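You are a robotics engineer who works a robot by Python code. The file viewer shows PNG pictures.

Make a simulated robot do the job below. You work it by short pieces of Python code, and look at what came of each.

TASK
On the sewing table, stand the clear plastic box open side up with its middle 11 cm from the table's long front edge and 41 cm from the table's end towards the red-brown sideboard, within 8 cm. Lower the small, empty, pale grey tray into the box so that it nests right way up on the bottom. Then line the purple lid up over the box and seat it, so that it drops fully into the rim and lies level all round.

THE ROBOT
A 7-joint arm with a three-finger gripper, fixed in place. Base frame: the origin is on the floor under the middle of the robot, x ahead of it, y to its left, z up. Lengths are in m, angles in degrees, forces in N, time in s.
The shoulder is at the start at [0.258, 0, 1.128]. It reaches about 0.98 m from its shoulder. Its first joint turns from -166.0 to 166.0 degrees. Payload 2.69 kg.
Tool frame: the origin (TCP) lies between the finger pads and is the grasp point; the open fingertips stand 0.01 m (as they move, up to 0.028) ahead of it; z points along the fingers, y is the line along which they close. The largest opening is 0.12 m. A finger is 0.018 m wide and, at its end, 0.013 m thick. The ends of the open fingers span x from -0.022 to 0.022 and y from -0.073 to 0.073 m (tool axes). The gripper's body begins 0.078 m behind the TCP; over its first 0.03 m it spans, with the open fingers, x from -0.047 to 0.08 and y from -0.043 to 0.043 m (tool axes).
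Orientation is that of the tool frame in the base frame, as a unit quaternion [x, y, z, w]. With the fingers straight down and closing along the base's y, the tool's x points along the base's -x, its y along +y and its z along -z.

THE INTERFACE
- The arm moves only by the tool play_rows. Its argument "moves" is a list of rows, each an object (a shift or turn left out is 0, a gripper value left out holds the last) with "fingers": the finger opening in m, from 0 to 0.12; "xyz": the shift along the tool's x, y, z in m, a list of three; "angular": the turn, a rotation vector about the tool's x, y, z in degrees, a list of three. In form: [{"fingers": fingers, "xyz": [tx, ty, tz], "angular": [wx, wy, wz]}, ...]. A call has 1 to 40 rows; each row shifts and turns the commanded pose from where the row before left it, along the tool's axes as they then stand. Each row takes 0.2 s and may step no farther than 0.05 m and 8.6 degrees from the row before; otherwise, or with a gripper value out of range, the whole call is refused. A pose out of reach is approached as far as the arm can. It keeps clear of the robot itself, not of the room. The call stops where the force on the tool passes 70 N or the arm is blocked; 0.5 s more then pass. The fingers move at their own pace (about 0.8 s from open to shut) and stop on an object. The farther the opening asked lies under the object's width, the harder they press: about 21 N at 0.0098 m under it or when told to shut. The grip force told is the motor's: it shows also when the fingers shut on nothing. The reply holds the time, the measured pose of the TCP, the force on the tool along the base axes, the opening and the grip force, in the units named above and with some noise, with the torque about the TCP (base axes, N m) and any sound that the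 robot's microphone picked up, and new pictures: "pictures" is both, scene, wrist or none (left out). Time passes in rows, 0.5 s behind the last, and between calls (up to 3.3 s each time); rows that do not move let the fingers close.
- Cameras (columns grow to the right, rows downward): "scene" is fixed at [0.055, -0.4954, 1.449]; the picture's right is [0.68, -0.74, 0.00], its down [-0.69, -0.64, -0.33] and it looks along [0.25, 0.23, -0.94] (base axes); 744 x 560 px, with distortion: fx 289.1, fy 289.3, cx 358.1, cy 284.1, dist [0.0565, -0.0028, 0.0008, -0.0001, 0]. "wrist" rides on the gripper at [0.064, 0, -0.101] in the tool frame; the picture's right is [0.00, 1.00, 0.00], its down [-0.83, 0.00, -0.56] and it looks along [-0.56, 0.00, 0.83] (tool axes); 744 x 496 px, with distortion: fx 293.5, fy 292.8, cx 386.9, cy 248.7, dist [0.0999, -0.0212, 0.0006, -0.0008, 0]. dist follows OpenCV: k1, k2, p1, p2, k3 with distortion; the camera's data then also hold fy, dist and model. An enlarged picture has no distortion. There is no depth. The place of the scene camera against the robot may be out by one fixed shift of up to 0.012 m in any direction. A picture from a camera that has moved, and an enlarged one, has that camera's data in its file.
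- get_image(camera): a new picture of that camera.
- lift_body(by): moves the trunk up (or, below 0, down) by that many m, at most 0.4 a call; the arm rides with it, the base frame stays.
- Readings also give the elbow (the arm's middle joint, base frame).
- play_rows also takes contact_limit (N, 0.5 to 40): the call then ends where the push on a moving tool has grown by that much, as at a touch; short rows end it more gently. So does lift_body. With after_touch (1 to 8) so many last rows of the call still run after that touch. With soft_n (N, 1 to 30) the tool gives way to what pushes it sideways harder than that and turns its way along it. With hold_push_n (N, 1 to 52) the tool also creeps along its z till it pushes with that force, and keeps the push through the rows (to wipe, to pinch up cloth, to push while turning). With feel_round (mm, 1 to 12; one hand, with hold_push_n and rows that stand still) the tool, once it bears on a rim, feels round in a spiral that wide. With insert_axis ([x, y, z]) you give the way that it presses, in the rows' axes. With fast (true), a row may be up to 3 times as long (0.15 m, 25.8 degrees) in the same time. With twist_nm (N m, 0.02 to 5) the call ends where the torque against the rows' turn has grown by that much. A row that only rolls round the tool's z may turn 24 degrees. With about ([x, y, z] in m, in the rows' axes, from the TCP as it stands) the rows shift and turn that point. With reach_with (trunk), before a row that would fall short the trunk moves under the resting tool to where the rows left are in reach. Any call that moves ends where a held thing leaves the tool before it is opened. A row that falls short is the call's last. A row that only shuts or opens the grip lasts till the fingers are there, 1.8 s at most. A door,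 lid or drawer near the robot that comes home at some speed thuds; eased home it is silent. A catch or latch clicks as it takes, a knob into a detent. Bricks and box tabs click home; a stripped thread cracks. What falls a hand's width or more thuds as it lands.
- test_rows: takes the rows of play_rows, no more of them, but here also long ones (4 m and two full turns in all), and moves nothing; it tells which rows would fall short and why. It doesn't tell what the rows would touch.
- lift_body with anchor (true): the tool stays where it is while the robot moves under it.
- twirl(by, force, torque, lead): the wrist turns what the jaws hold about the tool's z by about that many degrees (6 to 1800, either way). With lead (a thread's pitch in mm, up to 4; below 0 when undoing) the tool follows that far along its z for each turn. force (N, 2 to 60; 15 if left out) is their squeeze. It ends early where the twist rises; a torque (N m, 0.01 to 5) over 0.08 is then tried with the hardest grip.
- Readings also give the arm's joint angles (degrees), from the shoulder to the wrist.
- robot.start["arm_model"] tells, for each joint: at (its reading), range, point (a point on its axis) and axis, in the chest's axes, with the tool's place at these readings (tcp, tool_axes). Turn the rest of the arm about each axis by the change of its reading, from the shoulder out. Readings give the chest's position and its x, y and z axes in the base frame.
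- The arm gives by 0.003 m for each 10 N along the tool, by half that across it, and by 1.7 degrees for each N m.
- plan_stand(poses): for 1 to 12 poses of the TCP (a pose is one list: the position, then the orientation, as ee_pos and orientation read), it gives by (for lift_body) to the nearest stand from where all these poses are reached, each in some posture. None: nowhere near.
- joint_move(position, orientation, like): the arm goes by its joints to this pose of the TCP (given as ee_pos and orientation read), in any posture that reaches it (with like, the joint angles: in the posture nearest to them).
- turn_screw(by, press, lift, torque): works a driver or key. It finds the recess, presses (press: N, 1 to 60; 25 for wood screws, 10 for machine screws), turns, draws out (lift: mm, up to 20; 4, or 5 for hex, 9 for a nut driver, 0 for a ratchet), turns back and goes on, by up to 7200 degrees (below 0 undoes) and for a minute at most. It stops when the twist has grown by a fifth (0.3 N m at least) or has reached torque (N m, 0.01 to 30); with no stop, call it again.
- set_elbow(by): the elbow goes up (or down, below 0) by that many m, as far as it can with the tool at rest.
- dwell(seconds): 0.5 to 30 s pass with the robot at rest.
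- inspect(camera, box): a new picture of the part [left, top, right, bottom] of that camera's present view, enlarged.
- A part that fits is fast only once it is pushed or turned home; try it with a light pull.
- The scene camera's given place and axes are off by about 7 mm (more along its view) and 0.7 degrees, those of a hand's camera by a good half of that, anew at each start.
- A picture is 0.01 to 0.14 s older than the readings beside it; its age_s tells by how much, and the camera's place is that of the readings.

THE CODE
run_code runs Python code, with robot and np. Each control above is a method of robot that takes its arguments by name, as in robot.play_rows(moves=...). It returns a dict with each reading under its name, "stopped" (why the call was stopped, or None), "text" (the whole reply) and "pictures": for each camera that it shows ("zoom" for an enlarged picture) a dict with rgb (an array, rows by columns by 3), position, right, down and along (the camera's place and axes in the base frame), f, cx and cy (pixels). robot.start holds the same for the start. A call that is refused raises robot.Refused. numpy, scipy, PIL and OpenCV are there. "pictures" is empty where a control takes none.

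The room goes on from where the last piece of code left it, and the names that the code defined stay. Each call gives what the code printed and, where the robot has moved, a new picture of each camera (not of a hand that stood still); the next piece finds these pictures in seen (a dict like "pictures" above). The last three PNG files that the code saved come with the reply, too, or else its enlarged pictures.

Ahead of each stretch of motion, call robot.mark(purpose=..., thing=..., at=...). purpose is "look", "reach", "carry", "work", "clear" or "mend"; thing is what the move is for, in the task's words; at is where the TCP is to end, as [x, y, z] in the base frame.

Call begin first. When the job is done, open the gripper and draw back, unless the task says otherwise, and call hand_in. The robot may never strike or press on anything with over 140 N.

Request:
begin()

```text
The code runs in /workdir/runs/start0.
clock: 0.0
ee_pos: [0.3929, -0.3354, 1.0888]
orientation: [0.0, 1.0, 0.001, 0.0]
ft_force: [0.4, 0.4, -0.5]
moment: [0.01, -0.02, 0.0]
finger_gap: 0.1199
gripper_force: 0.0
joint angles: [50.8, 4.5, -18.1, 125.0, 1.8, 50.7, -70.0]
elbow: [0.2914, -0.0616, 1.5143]
trunk travel left (down, up): [-0.425, 0.161]
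chest position: [0.258, 0.0001, 1.1254]
chest axes: [[1.0, 0.0, -0.0006], [0.0, 1.0, 0.0003], [0.0006, -0.0003, 1.0]]
at 0 s; pictures: scene, wrist
```

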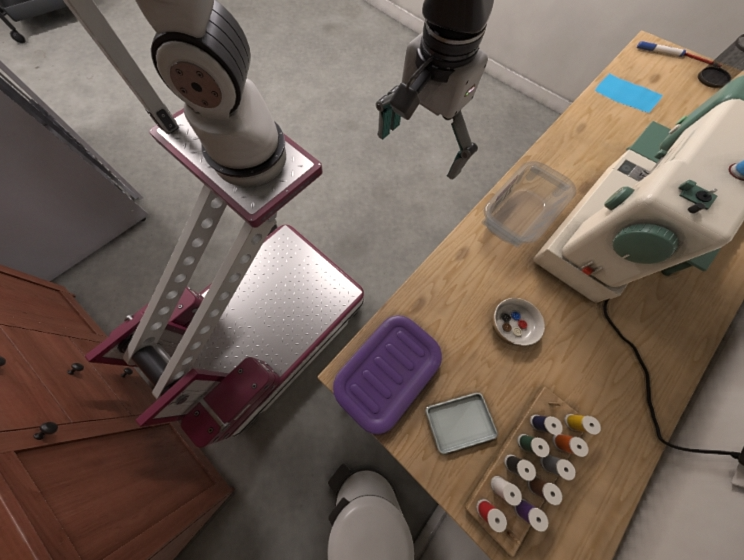

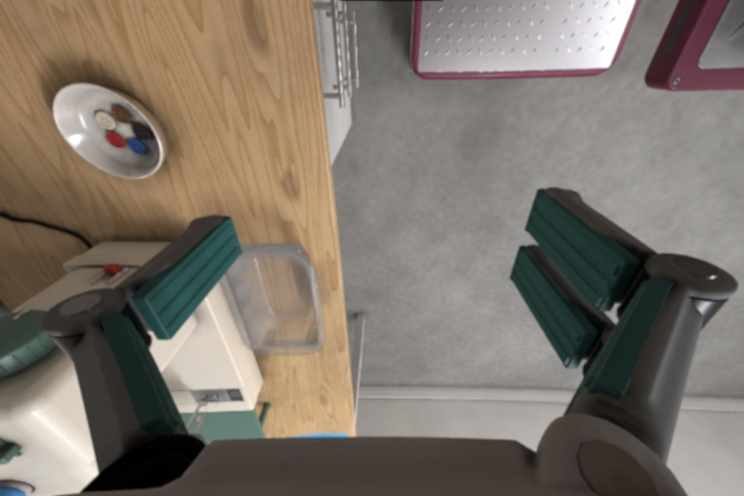

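```python
import numpy as np, cv2
from PIL import Image
s=robot.start
print(s.keys())
for k,v in s.items():
    if k not in('pictures','text'): print(k,v)
for c,p in s['pictures'].items():
    print(c,{k:v for k,v in p.items() if k!='rgb'})
z1=robot.inspect(camera='scene',box=[460,140,600,260])
z2=robot.inspect(camera='scene',box=[310,295,520,470])
z3=robot.inspect(camera='wrist',box=[190,220,370,380])
print({k:v for k,v in z1['pictures']['zoom'].items() if k!='rgb'}, z1['pictures']['zoom']['rgb'].shape)
```

```text
dict_keys(['stopped', 'text', 'clock', 'ee_pos', 'orientation', 'ft_force', 'moment', 'finger_gap', 'gripper_force', 'joint angles', 'elbow', 'trunk travel left (down, up)', 'chest position', 'chest axes', 'pictures', 'arm_model'])
stopped None
clock 0.0
ee_pos [0.3929, -0.3354, 1.0888]
orientation [0.0, 1.0, 0.001, 0.0]
ft_force [0.4, 0.4, -0.5]
moment [0.01, -0.02, 0.0]
finger_gap 0.1199
gripper_force 0.0
joint angles [50.8, 4.5, -18.1, 125.0, 1.8, 50.7, -70.0]
elbow [0.2914, -0.0616, 1.5143]
trunk travel left (down, up) [-0.425, 0.161]
chest position [0.258, 0.0001, 1.1254]
chest axes [[1.0, 0.0, -0.0006], [0.0, 1.0, 0.0003], [0.0006, -0.0003, 1.0]]
arm_model {'at': [50.85, 4.53, -18.06, 125.0, 1.83, 50.71, -70.0], 'range': [[-164.0, 164.0], [-84.0, 118.0], [-147.0, 147.0], [2.0, 147.0], [-164.0, 164.0], [-115.0, 115.0], [-172.0, 172.0]], 'point': [[-0.0005, 0.0003, -0.1564], [-0.0006, 0.0004, 0.0014], [0.0052, -0.0068, 0.1187], [0.0325, -0.0594, 0.3895], [0.0715, -0.1628, 0.3489], [0.1341, -0.3349, 0.1992], [0.1342, -0.3349, 0.1292]], 'axis': [[0.0006, -0.0003, -1.0], [0.7754, 0.6314, 0.0002], [0.0493, -0.0609, 0.9969], [0.9324, 0.3607, -0.0241], [0.265, -0.7274, -0.6329], [0.9398, 0.3418, 0.0006], [0.0007, -0.0001, -1.0]], 'slides': [False, False, False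, False, False, False, False], 'tcp': [0.1343, -0.3349, -0.0362], 'tool_axes': [[-1.0, 0.0002, -0.0007], [0.0002, 1.0, -0.0001], [0.0007, -0.0001, -1.0]]}
scene {'position': array([ 0.055 , -0.4954,  1.449 ]), 'right': array([ 0.6756, -0.7373,  0.    ]), 'down': array([-0.6949, -0.6367, -0.3342]), 'along': array([ 0.2464,  0.2258, -0.9425]), 'f': 289.1, 'cx': 358.1, 'cy': 284.1, 'fy': 289.3, 'dist': array([ 0.0565, -0.0028,  0.0008, -0.0001,  0.    ]), 'model': 'radial', 'age_s': 0.031}
wrist {'position': array([ 0.3288, -0.3354,  1.1896]), 'right': array([-2.5e-03,  1.0e+00, -1.0e-04]), 'down': array([0.8311, 0.0021, 0.556 ]), 'along': array([ 0.556 ,  0.0014, -0.8312]), 'f': 293.5, 'cx': 386.9, 'cy': 248.7, 'fy': 292.8, 'dist': array([ 0.0999, -0.0212,  0.0006, -0.0008,  0.    ]), 'model': 'radial', 'age_s': 0.014}
{'position': array([ 0.055 , -0.4954,  1.449 ]), 'right': array([ 0.6756, -0.7373,  0.    ]), 'down': array([-0.6949, -0.6367, -0.3342]), 'along': array([ 0.2464,  0.2258, -0.9425]), 'f': 1382.3, 'cx': -425.5, 'cy': 676.1, 'age_s': 0.031} (564, 744, 3)
at 0 s; pictures: 002_zoom.png, 003_zoom.png, 004_zoom.png
```

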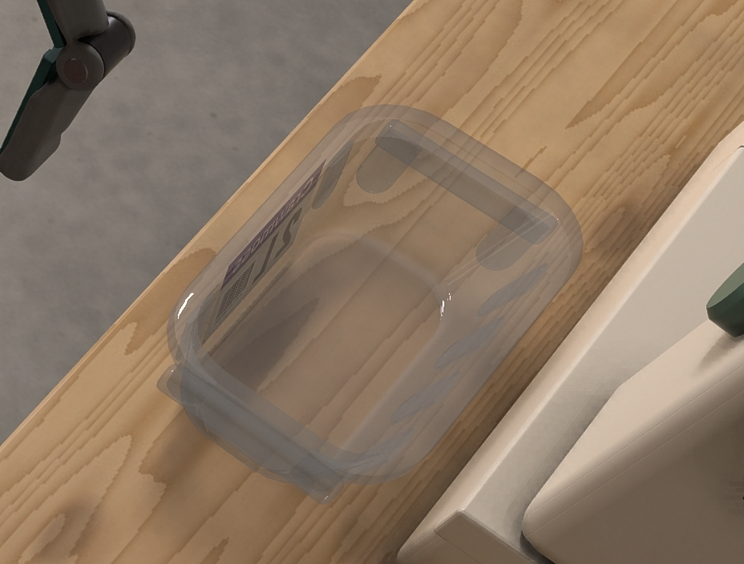

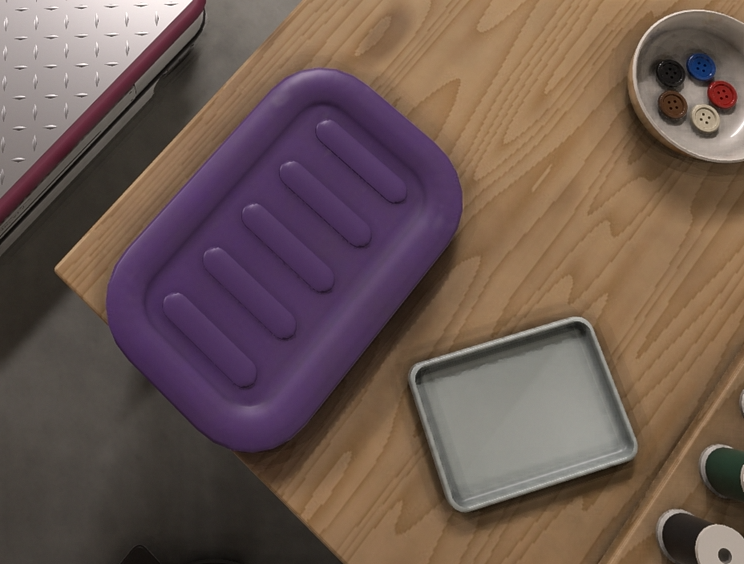

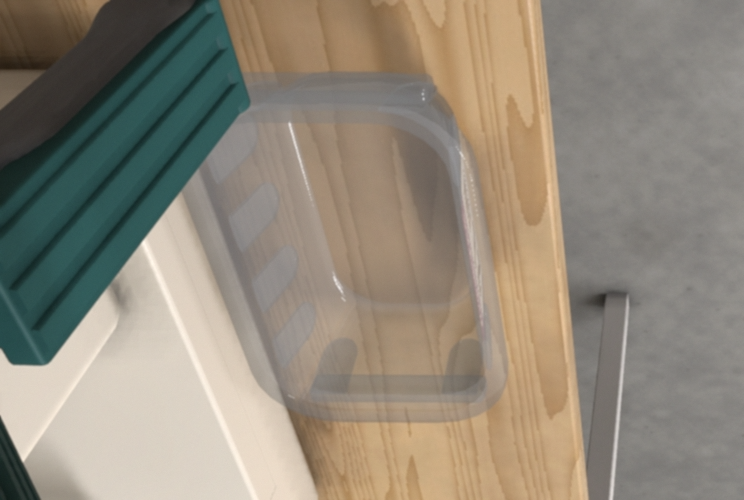

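```python
from scipy.spatial.transform import Rotation as R
def ray(p,u,v):
    f=p['f']; fy=p.get('fy',f)
    if 'dist' in p and p['dist'] is not None:
        K=np.array([[f,0,p['cx']],[0,fy,p['cy']],[0,0,1.]])
        x,y=cv2.undistortPointsIter(np.array([[[u,v]]],float),K,np.array(p['dist'],float),None,None,(3,100,1e-9))[0,0]
    else:
        x=(u-p['cx'])/f; y=(v-p['cy'])/fy
    d=np.array(p['along'])+x*np.array(p['right'])+y*np.array(p['down'])
    return np.array(p['position'],float), d/np.linalg.norm(d)
def onz(p,u,v,z):
    o,d=ray(p,u,v); return o+d*(z-o[2])/d[2]
def proj(p,X):
    X=np.atleast_2d(np.array(X,float))-np.array(p['position'])
    c=np.stack([X@np.array(p['right']),X@np.array(p['down']),X@np.array(p['along'])],1)
    f=p['f']; fy=p.get('fy',f)
    K=np.array([[f,0,p['cx']],[0,fy,p['cy']],[0,0,1.]])
    dist=np.array(p['dist'],float) if 'dist' in p and p['dist'] is not None else np.zeros(5)
    return cv2.projectPoints(c,np.zeros(3),np.zeros(3),K,dist)[0][:,0]
def tri(*obs):
    A=np.zeros((3,3));b=np.zeros(3);rs=[]
    for p,u,v in obs:
        o,d=ray(p,u,v);M=np.eye(3)-np.outer(d,d);A+=M;b+=M@o;rs.append((o,M))
    X=np.linalg.solve(A,b)
    return X,[float(np.linalg.norm(M@(X-o))) for o,M in rs]
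np.set_printoptions(precision=4,suppress=True)
S0=s['pictures']['scene'];W0=s['pictures']['wrist']
Z1=z1['pictures']['zoom'];Z2=z2['pictures']['zoom'];Z3=z3['pictures']['zoom']
def zoom(cam,box):
    return robot.inspect(camera=cam,box=box)['pictures']['zoom']
Z4=zoom('scene',[470,220,600,360])
Z5=zoom('wrist',[40,70,200,200])
Z6=zoom('wrist',[220,110,380,270])
```

```text
at 0 s; pictures: 005_zoom.png, 006_zoom.png, 007_zoom.png
```

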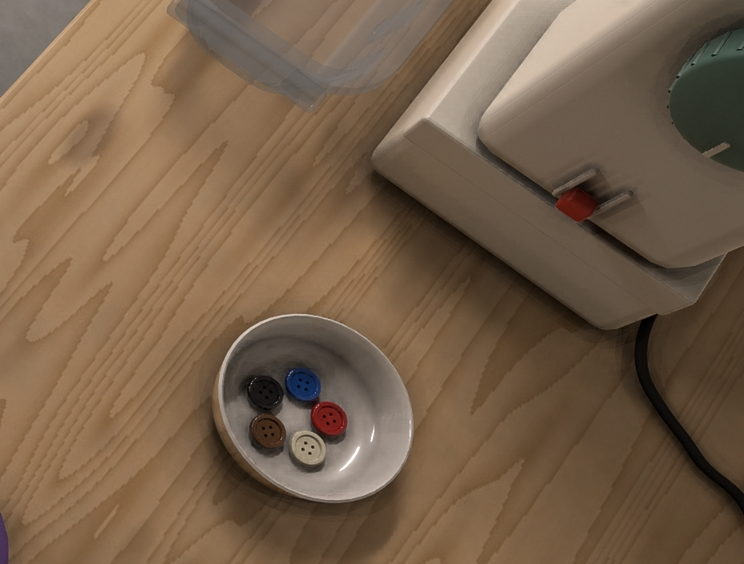

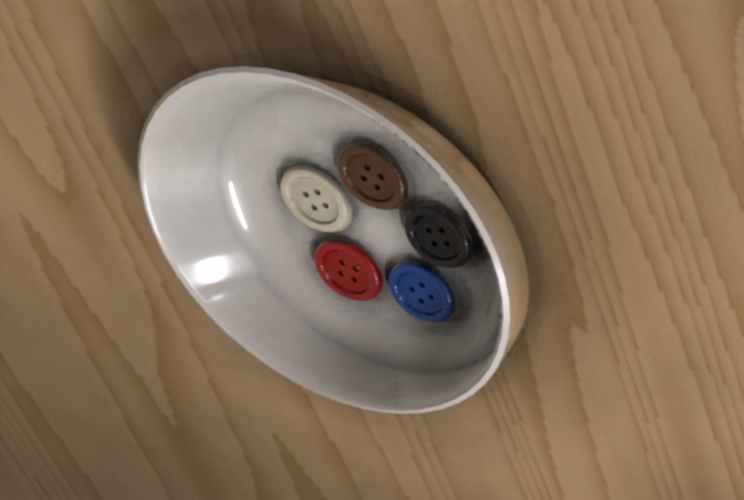

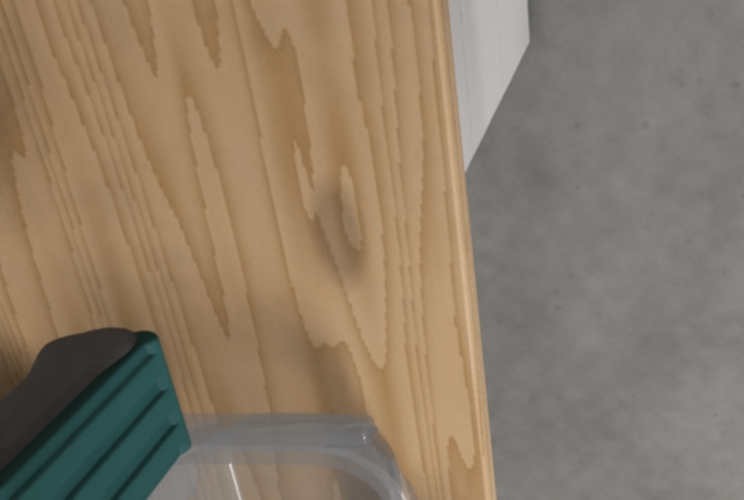

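```python
for n,a,b in [('red',(329,418),(349,270)),('blue',(303,383),(421,293)),('black',(265,391),(439,234)),('brown',(267,431),(372,177)),('cream',(308,448),(316,200))]:
    print(n,tri((Z4,*a),(Z5,*b)))
print('knot',tri((Z4,93,135),(Z6,338,230)))
print('grain tip',tri((Z4,143,56),(Z6,381,367)))
print('grain tip2',tri((Z4,106,259),(Z6,191,97)))
print('ear corner',tri((Z1,157,386),(Z3,432,79)))
print('rim inner strip',tri((Z1,393,122),(Z3,487,396)),tri((Z1,557,220),(Z3,295,398)))
```

```text
red (array([ 0.4342, -0.69  ,  0.7591]), [0.008507865100786355, 0.008507865100786601])
blue (array([ 0.4414, -0.6667,  0.7607]), [0.008766392349486014, 0.008766392349486165])
black (array([ 0.4221, -0.653 ,  0.759 ]), [0.008363025538593062, 0.00836302553859294])
brown (array([ 0.4033, -0.6679,  0.7581]), [0.008969349043917661, 0.008969349043917784])
cream (array([ 0.4111, -0.6912,  0.7576]), [0.008658002534100404, 0.008658002534100245])
knot (array([ 0.4927, -0.4776,  0.7554]), [0.008119532283242657, 0.008119532283242664])
grain tip (array([ 0.5651, -0.4677,  0.757 ]), [0.010466915222842793, 0.010466915222842878])
grain tip2 (array([ 0.4316, -0.5348,  0.7492]), [0.008532067099197878, 0.008532067099197954])
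ear corner (array([ 0.5675, -0.4616,  0.8047]), [0.010270245446847936, 0.010270245446848042])
rim inner strip (array([ 0.7742, -0.4594,  0.8309]), [0.008074475514694038, 0.008074475514693931]) (array([ 0.7515, -0.5581,  0.8516]), [0.006860892112192619, 0.0068608921121927685])
at 0 s; pictures: none, as the robot has not moved
```

```python
zt=0.752
print('corner',onz(Z2,55,269,zt))
for uv in [(303,0),(180,131)]: print('front',onz(Z2,*uv,zt))
for uv in [(414,0),(0,443)]: print('front',onz(Z1,*uv,zt))
print('end',onz(Z2,342,563,zt),onz(S0,490,559,zt))
print('far corner',onz(S0,641,31,zt))
print('back',onz(S0,620,559,zt),onz(S0,743,318,zt))
for uv in [(447,0),(496,499)]: print('wrist front',onz(Z6,*uv,zt))
for uv in [(313,2),(355,430)]: print('wrist front',onz(W0,*uv,zt))
print('tray')
for uv in [(407,367),(588,313),(641,456),(457,517)]: print(onz(Z2,*uv,zt+.02))
print('lid')
for uv in [(313,45),(485,195),(255,473),(85,300)]: print(onz(Z2,*uv,zt+.02))
print('bowl',onz(Z4,313,408,zt+.03), onz(Z4,220,400,zt+.03),onz(Z4,412,430,zt+.03))
print('machine',onz(Z4,372,165,zt),onz(Z4,607,332,zt),onz(Z4,427,119,zt+.06))
print('box')
for uv in [(372,85),(600,215),(383,510),(145,340)]: print(onz(Z1,*uv,zt+.08))
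ZZ=zoom('scene',[480,150,590,255])
ZL=zoom('scene',[325,305,450,445])
ZT=zoom('scene',[415,380,510,465])
```

```text
corner [ 0.0094 -0.4119  0.752 ]
front [ 0.2755 -0.4125  0.752 ]
front [ 0.1386 -0.411   0.752 ]
front [ 0.9466 -0.4154  0.752 ]
front [ 0.5046 -0.4119  0.752 ]
end [ 0.0068 -0.6718  0.752 ] [ 0.0064 -0.8689  0.752 ]
far corner [ 1.5376 -0.4189  0.752 ]
back [ 0.1691 -1.033   0.752 ] [ 0.7708 -1.0309  0.752 ]
wrist front [ 0.3973 -0.4183  0.752 ]
wrist front [ 0.6692 -0.4198  0.752 ]
wrist front [ 0.2926 -0.417   0.752 ]
wrist front [ 1.2532 -0.425   0.752 ]
tray
[ 0.123  -0.6273  0.772 ]
[ 0.2306 -0.6956  0.772 ]
[ 0.1823 -0.7693  0.772 ]
[ 0.0759 -0.7038  0.772 ]
lid
[ 0.2478 -0.4425  0.772 ]
[ 0.2462 -0.5991  0.772 ]
[ 0.0093 -0.5948  0.772 ]
[ 0.0103 -0.4431  0.772 ]
bowl [ 0.4118 -0.6694  0.782 ] [ 0.3796 -0.6274  0.782 ] [ 0.439  -0.7179  0.782 ]
machine [ 0.5905 -0.6191  0.752 ] [ 0.5904 -0.7845  0.752 ] [ 0.5928 -0.6168  0.812 ]
box
[ 0.7752 -0.4393  0.832 ]
[ 0.7822 -0.5762  0.832 ]
[ 0.5508 -0.5836  0.832 ]
[ 0.5523 -0.4407  0.832 ]
at 0 s; pictures: 008_zoom.png, 009_zoom.png, 010_zoom.png
```

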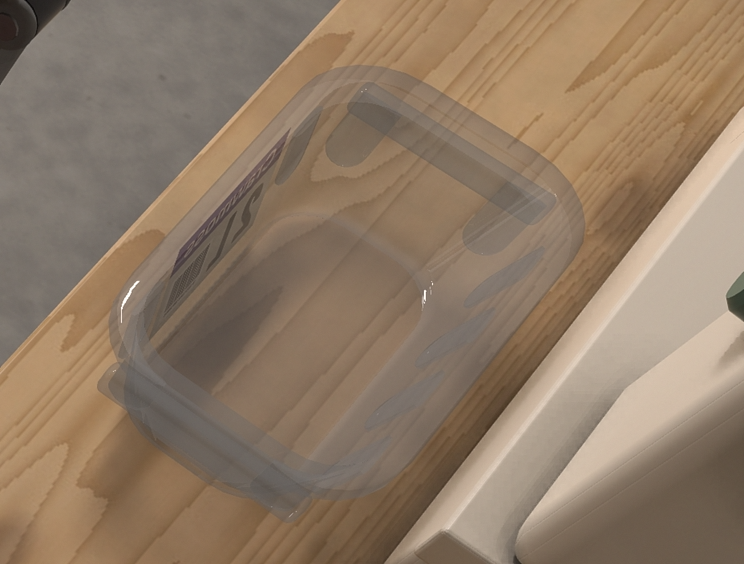

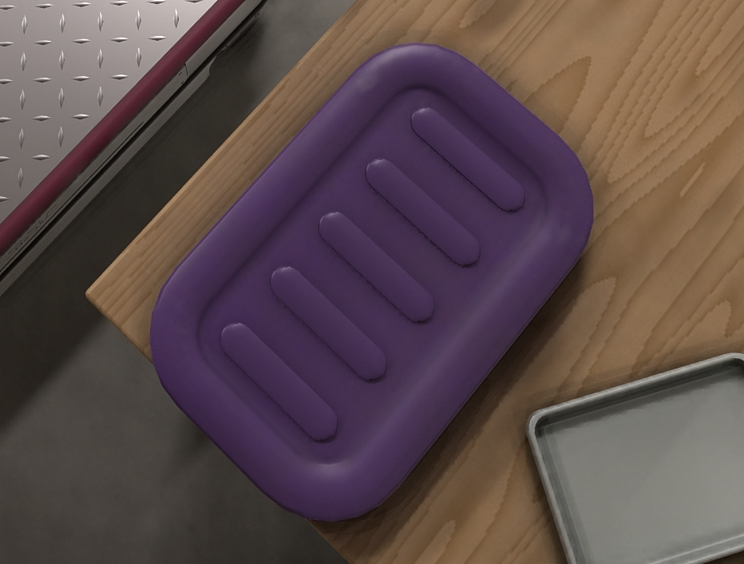

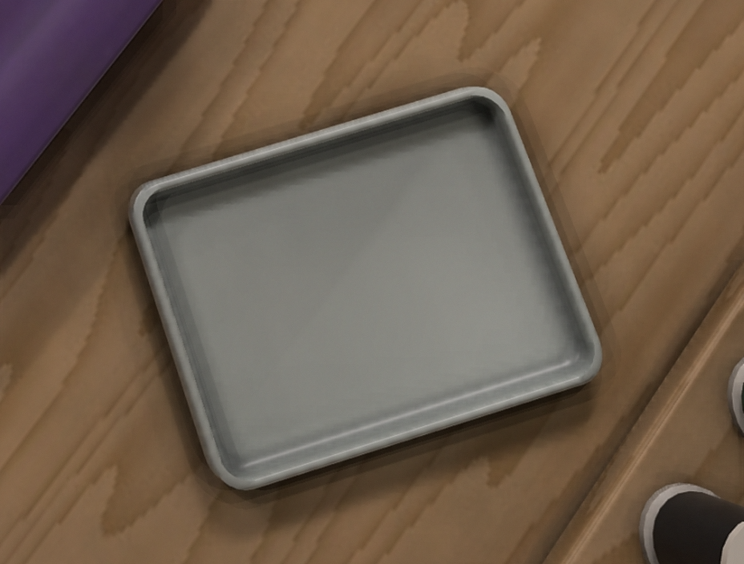

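```python
def ortho(p,x0,x1,y0,y1,z,res=0.0004,grid=0.02,rgb=None):
    xs=np.arange(x0,x1,res); ys=np.arange(y1,y0,-res)
    X,Y=np.meshgrid(xs,ys)
    P=np.stack([X.ravel(),Y.ravel(),np.full(X.size,z)],1)-np.array(p['position'])
    c=np.stack([P@np.array(p['right']),P@np.array(p['down']),P@np.array(p['along'])],1)
    x=c[:,0]/c[:,2];y=c[:,1]/c[:,2]
    if p.get('dist') is not None:
        k1,k2,p1,p2,k3=p['dist'];r2=x*x+y*y;g=1+k1*r2+k2*r2**2+k3*r2**3
        x,y=x*g+2*p1*x*y+p2*(r2+2*x*x),y*g+p1*(r2+2*y*y)+2*p2*x*y
        x[r2>3.5]=1e3
    u=(x*p['f']+p['cx']);v=(y*p.get('fy',p['f'])+p['cy'])
    u[c[:,2]<=0]=-10
    im=cv2.remap(np.ascontiguousarray(p['rgb'] if rgb is None else rgb),u.reshape(X.shape).astype('f4'),v.reshape(X.shape).astype('f4'),cv2.INTER_CUBIC)
    if grid:
        for gx in np.arange(np.ceil(x0/grid)*grid,x1,grid):
            c_=int(round((gx-x0)/res)); cv2.line(im,(c_,0),(c_,8),(255,255,0),1); cv2.putText(im,'%.2f'%gx,(c_-14,20),0,0.35,(255,255,0),1)
            for gy in np.arange(np.ceil(y0/grid)*grid,y1,grid):
                cv2.circle(im,(c_,int(round((y1-gy)/res))),1,(255,255,0),-1)
        for gy in np.arange(np.ceil(y0/grid)*grid,y1,grid):
            r_=int(round((y1-gy)/res)); cv2.putText(im,'%.2f'%gy,(0,r_+4),0,0.35,(255,255,0),1)
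    return im
def save(im,n): Image.fromarray(im).save(n)
save(ortho(Z2,-0.03,0.29,-0.79,-0.39,0.77),'a.png')
save(ortho(ZZ,0.5,0.82,-0.62,-0.39,0.84),'b.png')
save(ortho(Z3,0.5,0.82,-0.62,-0.39,0.84),'c.png')
```

```text
at 0 s; pictures: a.png, b.png, c.png
```

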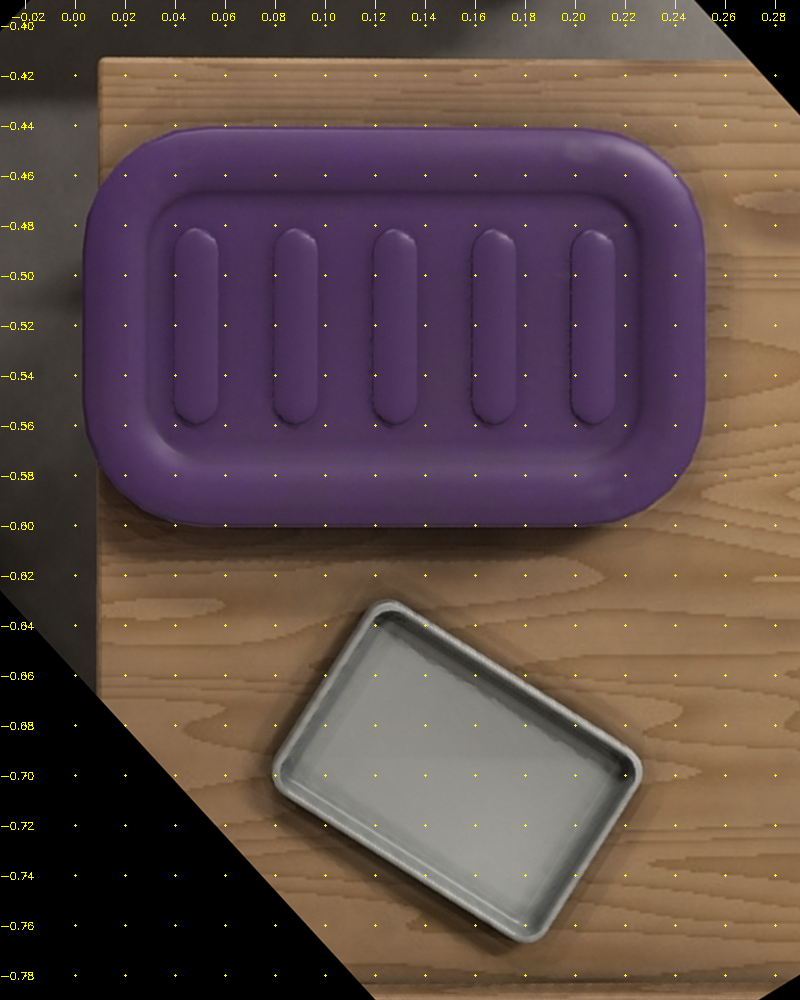

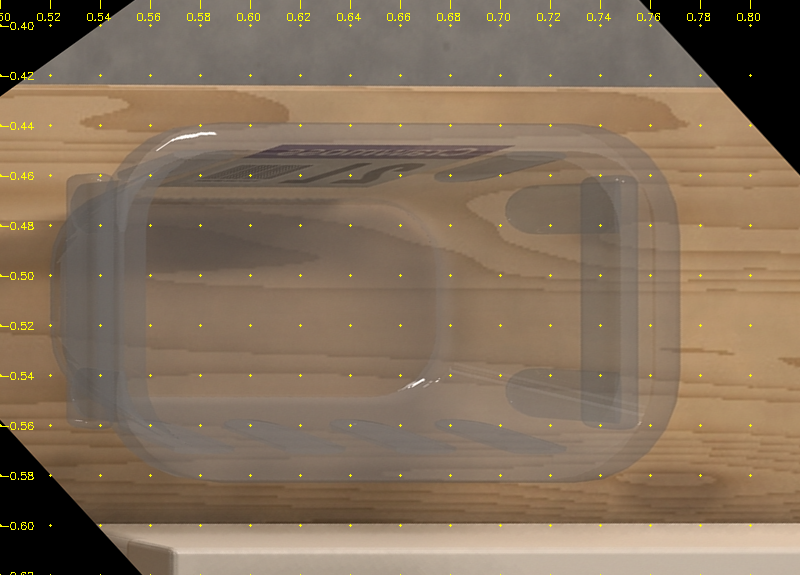

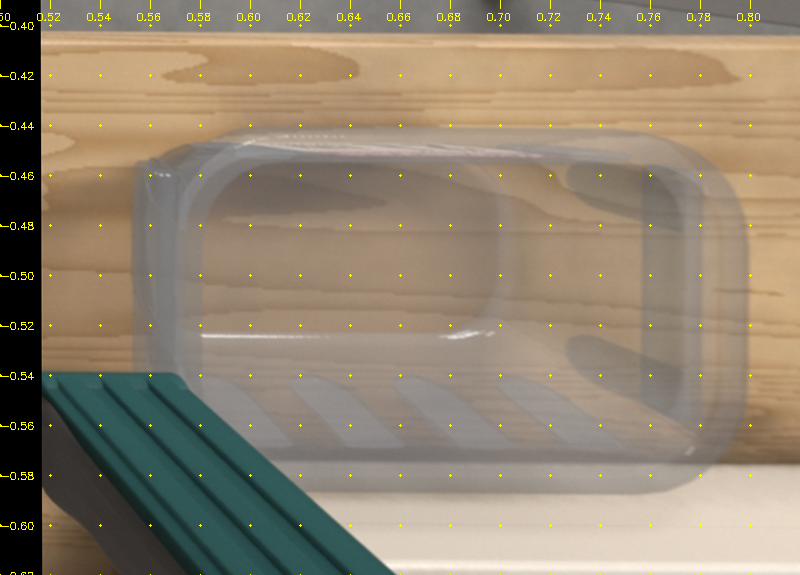

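```python
from scipy.spatial.transform import Slerp
state={'p':np.array(s['ee_pos']),'R':R.from_quat(s['orientation']),'g':0.12,'last':s}
def ori(yaw=0,tilt=0,pitch=0):
    # fingers down; yaw about base z; tilt about tool x; pitch about tool y
    return R.from_euler('z',yaw,degrees=True)*R.from_quat([0,1,0,0])*R.from_euler('x',tilt,degrees=True)*R.from_euler('y',pitch,degrees=True)
def plan(wps,step=0.035,astep=6.5,smooth=0.0,ease=True):
    # wps: list of (p,R,g); flowing path with eased ends
    P=[state['p']]+[np.array(w[0],float) for w in wps]
    Q=[state['R']]+[w[1] for w in wps]
    G=[state['g']]+[w[2] for w in wps]
    L=[max(np.linalg.norm(P[i+1]-P[i])/step,np.degrees((Q[i].inv()*Q[i+1]).magnitude())/astep,1e-3) for i in range(len(wps))]
    T=np.r_[0,np.cumsum(L)]
    sl=Slerp(T,R.concatenate(Q))
    n=int(np.ceil(T[-1]))+(2 if ease else 0)
    w=np.ones(n)
    if ease and n>=4: w[0]=.45;w[1]=.85;w[-1]=.35;w[-2]=.75
    t=np.cumsum(w)/w.sum()*T[-1]
    P=np.array(P)
    def pos(tt): return np.array([np.interp(tt,T,P[:,k]) for k in range(3)])
    out=[]
    for tt in t:
        tt=min(tt,T[-1])
        h=min(smooth,tt,T[-1]-tt)
        p=np.mean([pos(tt+d*h) for d in np.linspace(-1,1,9)],0)
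        out.append((p,sl(tt),float(np.interp(tt,T,G))))
    return out
def rows_of(poses):
    p,Q=state['p'],state['R'];rows=[]
    for p2,Q2,g in poses:
        rows.append({'fingers':round(g,4),'xyz':[float(v) for v in Q.inv().apply(p2-p)],'angular':[float(v) for v in (Q.inv()*Q2).as_rotvec(degrees=True)]})
        p,Q=p2,Q2
    return rows
def report(r):
    print({k:r.get(k) for k in('stopped','clock','ee_pos','ft_force','moment','finger_gap','gripper_force','joint angles')})
    for l in r['text'].split('\n'):
        if any(w in l.lower() for w in('sound','heard','click','thud','short','stopp','touch')): print('  >',l)
def run(poses,**kw):
    r=robot.play_rows(moves=rows_of(poses),**kw)
    p,Q,g=poses[-1]
    mp=np.array(r['ee_pos']);mQ=R.from_quat(r['orientation'])
    print('err mm',(mp-p)*1000,'deg',(mQ*Q.inv()).as_rotvec(degrees=True))
    if r['stopped'] or np.linalg.norm(mp-p)>0.006: state.update(p=mp,R=mQ,g=g)
    else: state.update(p=p,R=Q,g=g)
    state['last']=r;report(r);return r
def test(poses): print(robot.test_rows(moves=rows_of(poses))['text'])
# keep enlarged start views of the table for calibration
cal={'scene':[],'w0':[]}
for b in [[440,150,600,270],[400,230,560,350],[310,300,470,420],[380,370,540,490],[500,290,660,410],[540,60,700,180]]: cal['scene'].append(zoom('scene',b))
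for b in [[0,0,200,140],[150,0,350,140],[150,110,360,250],[0,110,200,250],[220,300,400,440]]: cal['w0'].append(zoom('wrist',b))
Qb=ori(0,8)
print(Qb.as_matrix())
ps=plan([([0.68,-0.432,0.925],Qb,0.06)])
test(ps)
save(S0['rgb'],'a.png')
```

```text
[[-1.      0.      0.    ]
 [ 0.      0.9903 -0.1392]
 [-0.     -0.1392 -0.9903]]
every row is in reach
at 0 s; pictures: scene, wrist, a.png
```

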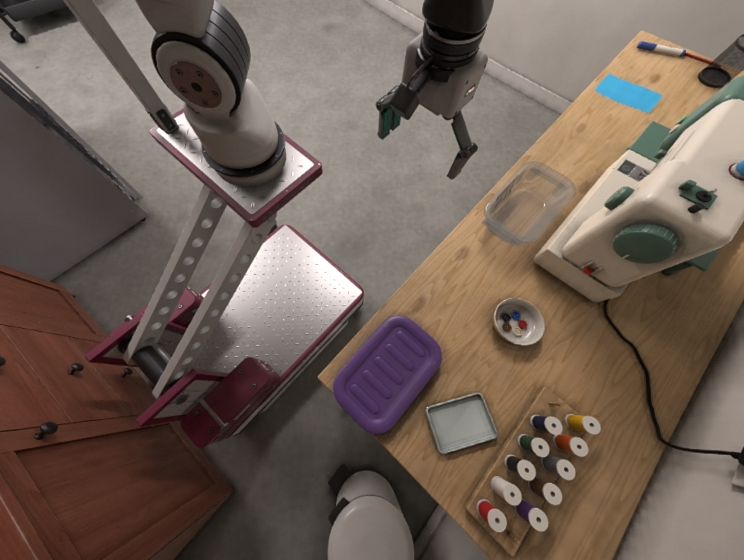

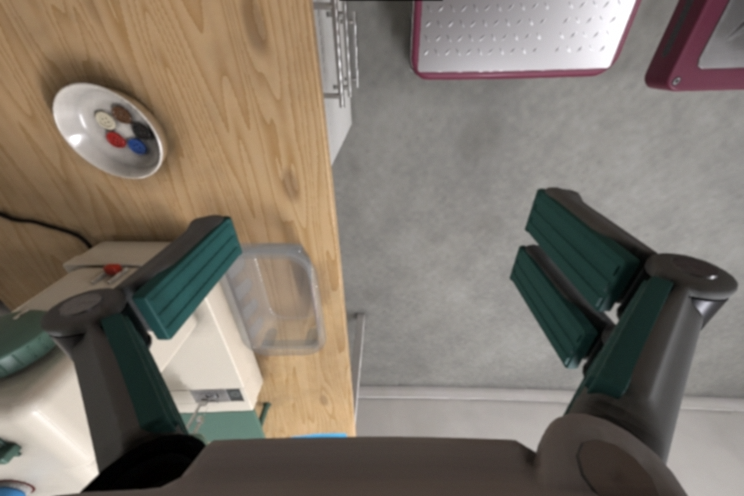

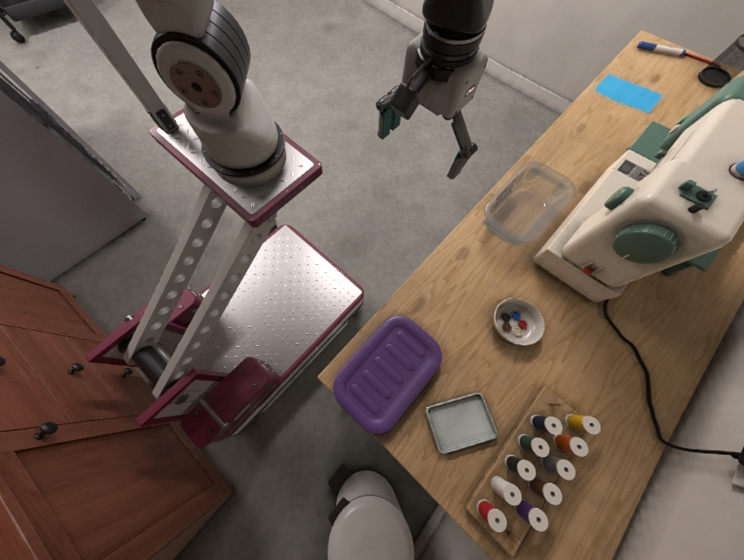

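```python
robot.mark(purpose='reach',thing='clear plastic box',at=[0.68,-0.447,0.83])
r=run(ps,pictures='both')
W1=r['pictures']['wrist'];S1=r['pictures']['scene']
```

```text
err mm [-1.2  1.   0.3] deg [ 0.2042  0.0983 -0.2365]
{'stopped': None, 'clock': 3.9, 'ee_pos': [0.6788, -0.431, 0.9253], 'ft_force': [-0.8, 0.0, -0.3], 'moment': [0.0, -0.03, 0.01], 'finger_gap': 0.0602, 'gripper_force': 0.0, 'joint angles': [35.2, 45.7, -12.5, 89.5, 4.8, 40.2, -46.9]}
at 4 s; pictures: scene, wrist
```

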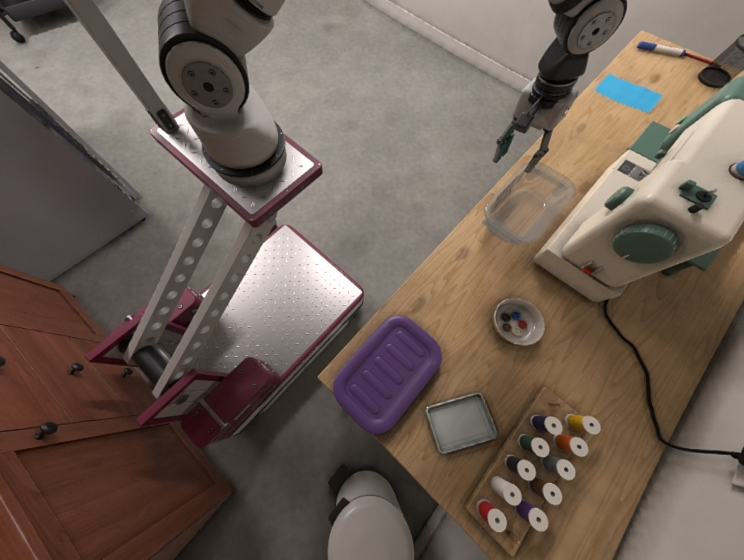

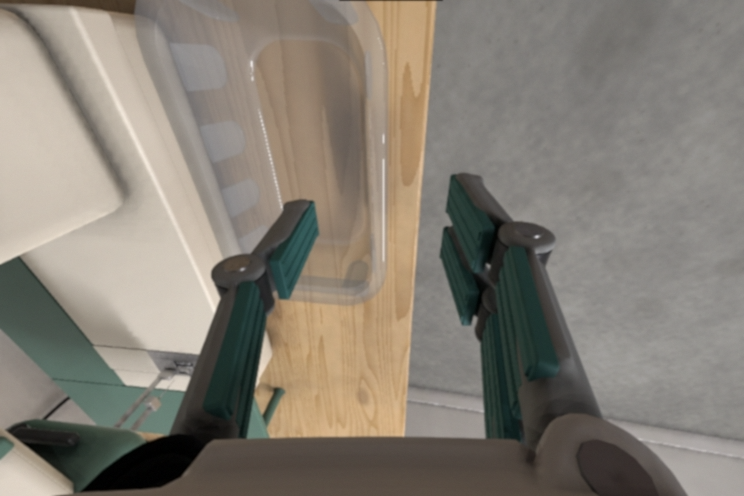

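```python
cal['w1']=[zoom('wrist',b) for b in [[130,0,450,170],[190,150,450,330],[250,290,430,440]]]
A1,A2,A3=cal['w1']
ZG=zoom('scene',[480,70,600,190])
save(A1['rgb'],'a.png');save(A2['rgb'],'b.png');save(ZG['rgb'],'c.png')
```

```text
at 4 s; pictures: a.png, b.png, c.png
```

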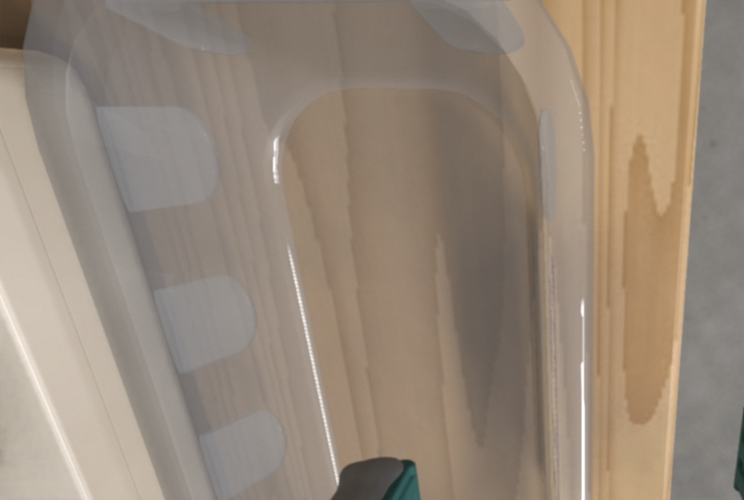

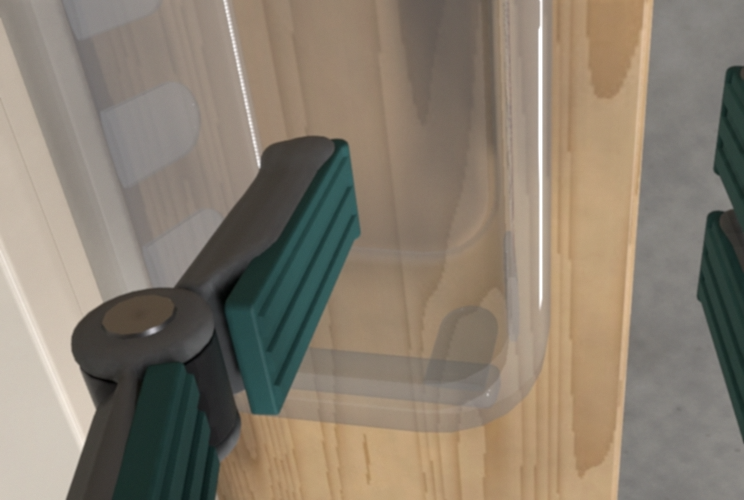

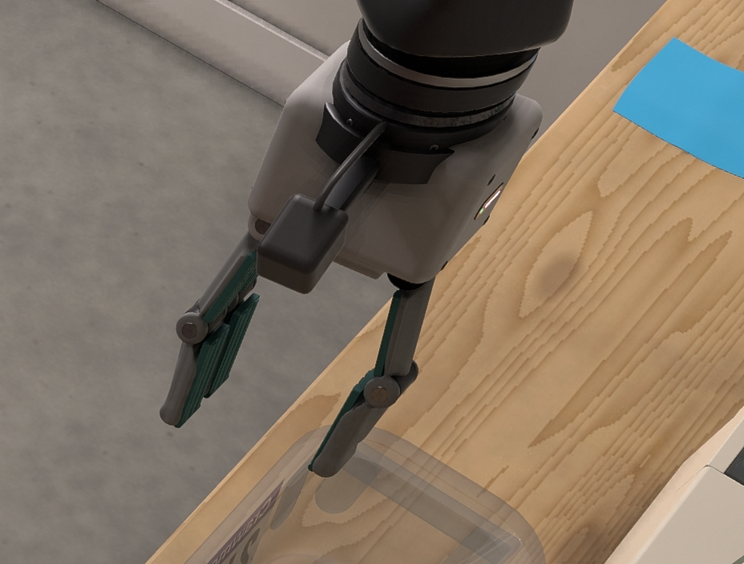

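```python
a=np.vstack([ortho(p,0.54,1.02,-0.6,-0.39,0.752,res=0.0005) for p in (W0,W1,cal['scene'][0])])
save(a,'a.png')
a=np.vstack([ortho(p,0.52,0.84,-0.61,-0.41,0.835,res=0.0004) for p in (Z3,W1)])
save(a,'b.png')
```

```text
at 4 s; pictures: a.png, b.png
```

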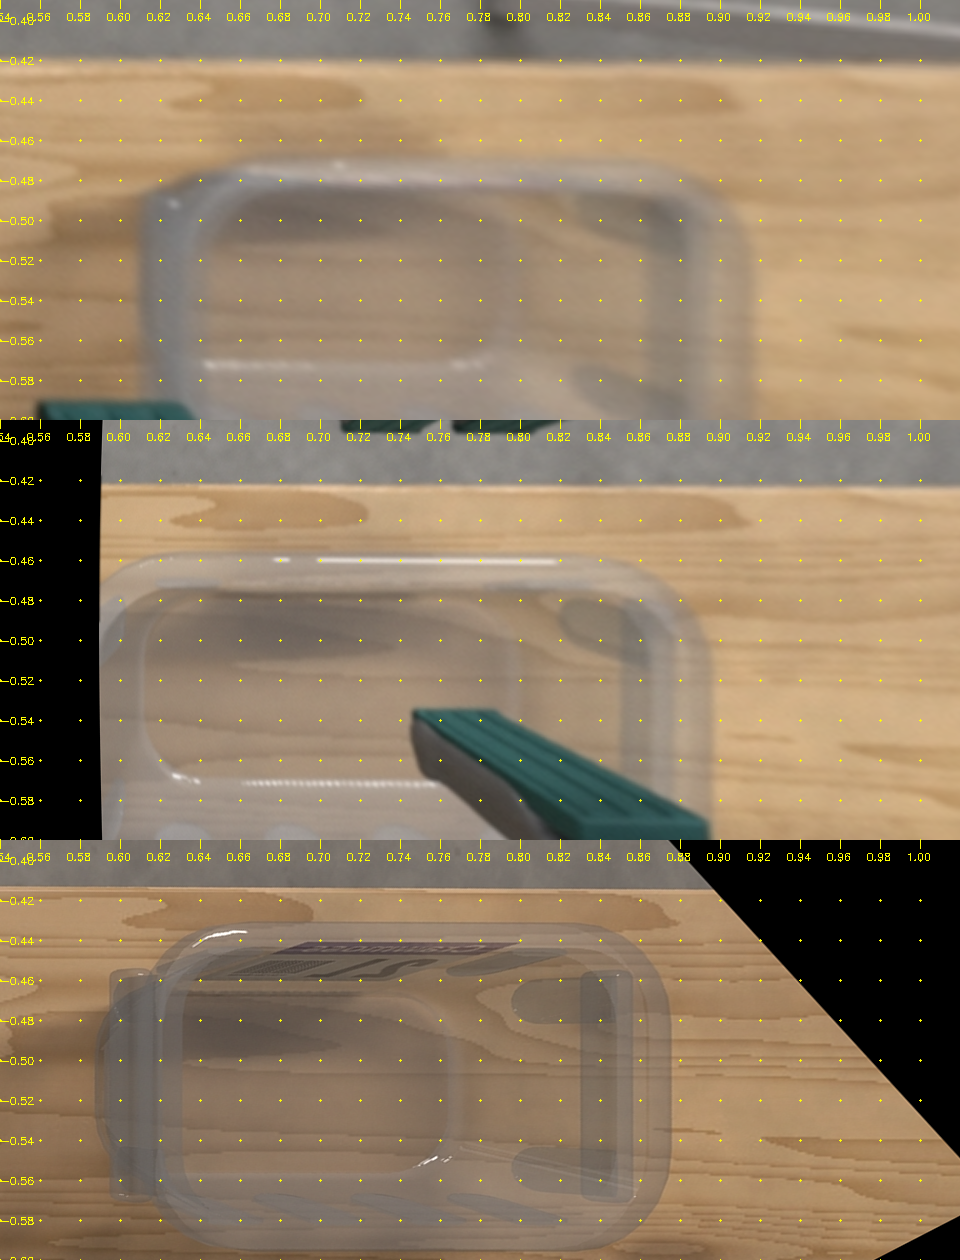

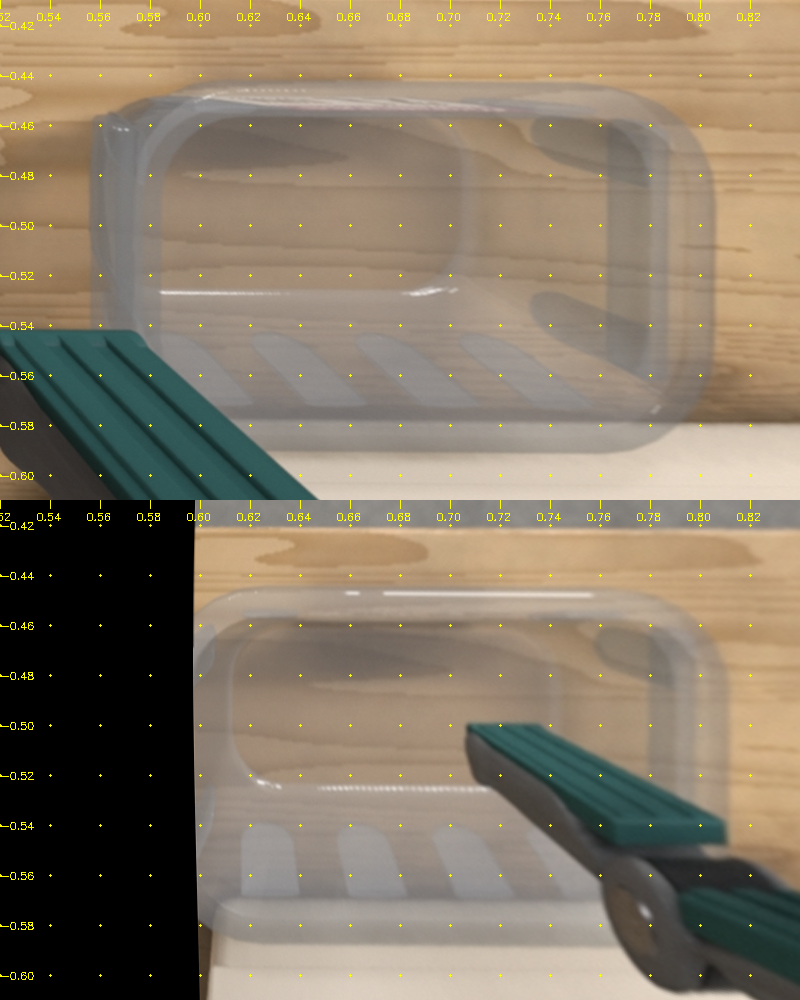

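```python
from scipy.optimize import least_squares
def gray(im):
    g=cv2.cvtColor(im,cv2.COLOR_RGB2GRAY).astype('f4')
    return cv2.GaussianBlur(g,(0,0),1.2)-cv2.GaussianBlur(g,(0,0),7)
def wood(im):
    h=cv2.cvtColor(im,cv2.COLOR_RGB2HSV)
    return (h[...,0]>9)&(h[...,0]<23)&(h[...,1]>78)&(h[...,2]>70)
def match(pa,pb,off=(0,0),z=0.752,box=(0,1.1,-0.9,-0.41),res=0.0006,half=34,sr=16,thr=0.72):
    x0,x1,y0,y1=box
    a=ortho(pa,x0,x1,y0,y1,z,res,0);b=ortho(pb,x0+off[0],x1+off[0],y0+off[1],y1+off[1],z,res,0)
    ma,mb=wood(a),wood(b);ga,gb=gray(a),gray(b);out=[]
    H,W=min(a.shape[0],b.shape[0]),min(a.shape[1],b.shape[1])
    for r_ in range(half+sr,H-half-sr,30):
        for c_ in range(half+sr,W-half-sr,40):
            sl=(slice(r_-half-6,r_+half+6),slice(c_-half-6,c_+half+6))
            if ma[sl].mean()<.995 or mb[sl].mean()<.995: continue
            t=ga[r_-half:r_+half,c_-half:c_+half]
            m=cv2.matchTemplate(gb[r_-half-sr:r_+half+sr,c_-half-sr:c_+half+sr],t,cv2.TM_CCOEFF_NORMED)
            _,mx,_,(j,i)=cv2.minMaxLoc(m)
            if mx<thr or min(i,j)<3 or max(i,j)>2*sr-3: continue
            cx=2*m[i,j]-m[i,j-3]-m[i,j+3]
            if cx<0.012: continue
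            dj=.5*(m[i,j+1]-m[i,j-1])/(2*m[i,j]-m[i,j-1]-m[i,j+1]);di=.5*(m[i+1,j]-m[i-1,j])/(2*m[i,j]-m[i-1,j]-m[i+1,j])
            Xa=[x0+c_*res,y1-r_*res,z];Xb=[x0+off[0]+(c_+j+dj-sr)*res,y1+off[1]-(r_+i+di-sr)*res,z]
            out.append((np.array(Xa),np.array(Xb)))
    return out
M=[]  # (camA, kindA, XA, camB, kindB, XB)
def add(pa,ka,pb,kb,**kw):
    o=match(pa,pb,**kw)
    for Xa,Xb in o: M.append((pa,ka,Xa,pb,kb,Xb))
    return len(o)
for w in cal['w0']+cal['w1']:
    print([add(w,'w',sc,'s',off=(-0.025,0.009)) for sc in cal['scene']])
print([add(w,'w',w1,'w') for w in cal['w0'] for w1 in cal['w1']])
def axes(p): return np.stack([p['right'],p['down'],p['along']],1)
def corr(p,k,x):
    q=dict(p);A=axes(p)
    d=x[0:6] if k=='s' else x[6:12]
    q['position']=np.array(p['position'])+A@d[:3]
    A2=A@R.from_rotvec(d[3:],degrees=True).as_matrix()
    q['right'],q['down'],q['along']=A2.T
    return q
def pack():
    D={}
    for side,(i,j,k) in (('a',(0,1,2)),('b',(3,4,5))):
        O=np.array([m[i]['position'] for m in M]);A=np.array([axes(m[i]) for m in M]);X=np.array([m[k] for m in M])
        D[side]=(O,A,np.einsum('nij,ni->nj',A,X-O),np.array([m[j]=='s' for m in M]))
    return D
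def hit(D,x):
    O,A,c,iss=D
    Rs=R.from_rotvec(x[3:6],degrees=True).as_matrix();Rw=R.from_rotvec(x[9:12],degrees=True).as_matrix()
    c2=np.where(iss[:,None],c@Rs.T,c@Rw.T);t=np.where(iss[:,None],x[0:3],x[6:9])
    o=O+np.einsum('nij,nj->ni',A,t);d=np.einsum('nij,nj->ni',A,c2)
    return (o+d*((x[12]-o[:,2])/d[:,2])[:,None])[:,:2]
extra=[]
def solve():
    D=pack()
    sig=np.array([.009,.009,.012,.6,.6,.6,.003,.003,.003,.35,.35,.35])
    def f(x):
        e=(hit(D['a'],x)-hit(D['b'],x)).ravel()/0.002
        e=e/np.sqrt(np.sqrt(1+e**2))
        return np.r_[e,x[:12]/sig,*[g(x) for g in extra]]
    o=least_squares(f,np.r_[np.zeros(12),.752],x_scale=np.r_[sig,.01])
    e=hit(D['a'],o.x)-hit(D['b'],o.x)
    print(len(M),'x',o.x,'median err mm',np.median(np.abs(e),0)*1000)
    print('sd',np.sqrt(np.diag(np.linalg.inv(o.jac.T@o.jac))))
    return o.x
CX=solve()
```

```text
[0, 2, 0, 0, 0, 0]
[0, 17, 2, 0, 0, 0]
[21, 53, 0, 0, 0, 0]
[0, 6, 0, 0, 23, 0]
[0, 0, 0, 0, 0, 3]
[0, 0, 0, 0, 0, 0]
[0, 0, 0, 0, 0, 0]
[1, 0, 0, 0, 0, 9]
[0, 0, 0, 0, 0, 0, 0, 0, 0, 0, 0, 0, 0, 0, 55]
192 x [ 0.0157 -0.0057 -0.0008  0.1377  0.2064 -0.2046  0.0008 -0.0021  0.0003
 -0.1512  0.1393 -0.4512  0.7554] median err mm [0.306  0.1175]
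sd [0.0032 0.0033 0.0052 0.2422 0.192  0.1266 0.0028 0.0028 0.0029 0.0992
 0.13   0.1942 0.0041]
at 4 s; pictures: none, as the robot has not moved
```

```python
def C(p): 
    k='s' if np.linalg.norm(np.array(p['position'])-np.array(S0['position']))<1e-3 else 'w'
    return corr(p,k,CX)
def totool(r,X): return R.from_quat(r['orientation']).inv().apply(np.array(X)-np.array(r['ee_pos']))
def ontoolx(r,p,u,v,x):
    o,d=ray(p,u,v);o=totool(r,o);d=R.from_quat(r['orientation']).inv().apply(d)
    return o+d*(x-o[0])/d[0]
r1=r
for n,uv,x in [('tipnear',(346,143),.009),('tipfar',(359,235),-.009),('basenear',(246,297),.009),('basefar',(279,412),-.009),('knuckle',(138,316),.011)]:
    print(n,ontoolx(r1,C(A2),*uv,x))
for n,uv,x in [('tipnear',(450,176),.022),('tipfar',(446,208),.004),('tip2near',(443,228),-.004),('tip2far',(441,257),-.022),('basenear',(480,232),.022),('base2far',(462,324),-.022),('knuckle',(527,235),.024)]:
    print(n,ontoolx(r1,C(W1),*uv,x))
X,e=tri((C(A2),138,316),(C(ZG),381,392));print('knuckle',totool(r1,X),e)
X,e=tri((C(W1),527,235),(C(ZG),191,327));print('knuckle2',totool(r1,X),e)
X,e=tri((C(A2),346,143),(C(ZG),309,467));print('tip',totool(r1,X),e)
X,e=tri((C(W1),450,176),(C(ZG),179,428));print('tip2',totool(r1,X),e)
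a=np.vstack([ortho(C(p),0.54,0.84,-0.61,-0.42,0.835,res=0.0004) for p in (Z3,W1,ZZ)])
save(a,'b.png')
```

```text
tipnear [ 0.009  -0.0328  0.0196]
tipfar [-0.009  -0.0331  0.0209]
basenear [ 0.009  -0.0357 -0.0229]
basefar [-0.009  -0.0348 -0.0232]
knuckle [ 0.011  -0.045  -0.0294]
tipnear [0.022  0.0261 0.0187]
tipfar [0.004  0.0278 0.0254]
tip2near [-0.004   0.0266  0.0203]
tip2far [-0.022   0.028   0.0217]
basenear [ 0.022   0.0269 -0.0272]
base2far [-0.022   0.0293 -0.0226]
knuckle [ 0.024   0.0378 -0.032 ]
knuckle [ 0.0115 -0.0446 -0.0304] [0.00023972836146164103, 0.00023972836146175094]
knuckle2 [ 0.0206  0.0413 -0.0271] [0.0007412969570832909, 0.000741296957083283]
tip [ 0.0086 -0.0328  0.0215] [0.0006106540262942635, 0.0006106540262943764]
tip2 [0.0198 0.0283 0.0248] [0.0008635023193846194, 0.0008635023193845346]
at 4 s; pictures: b.png
```

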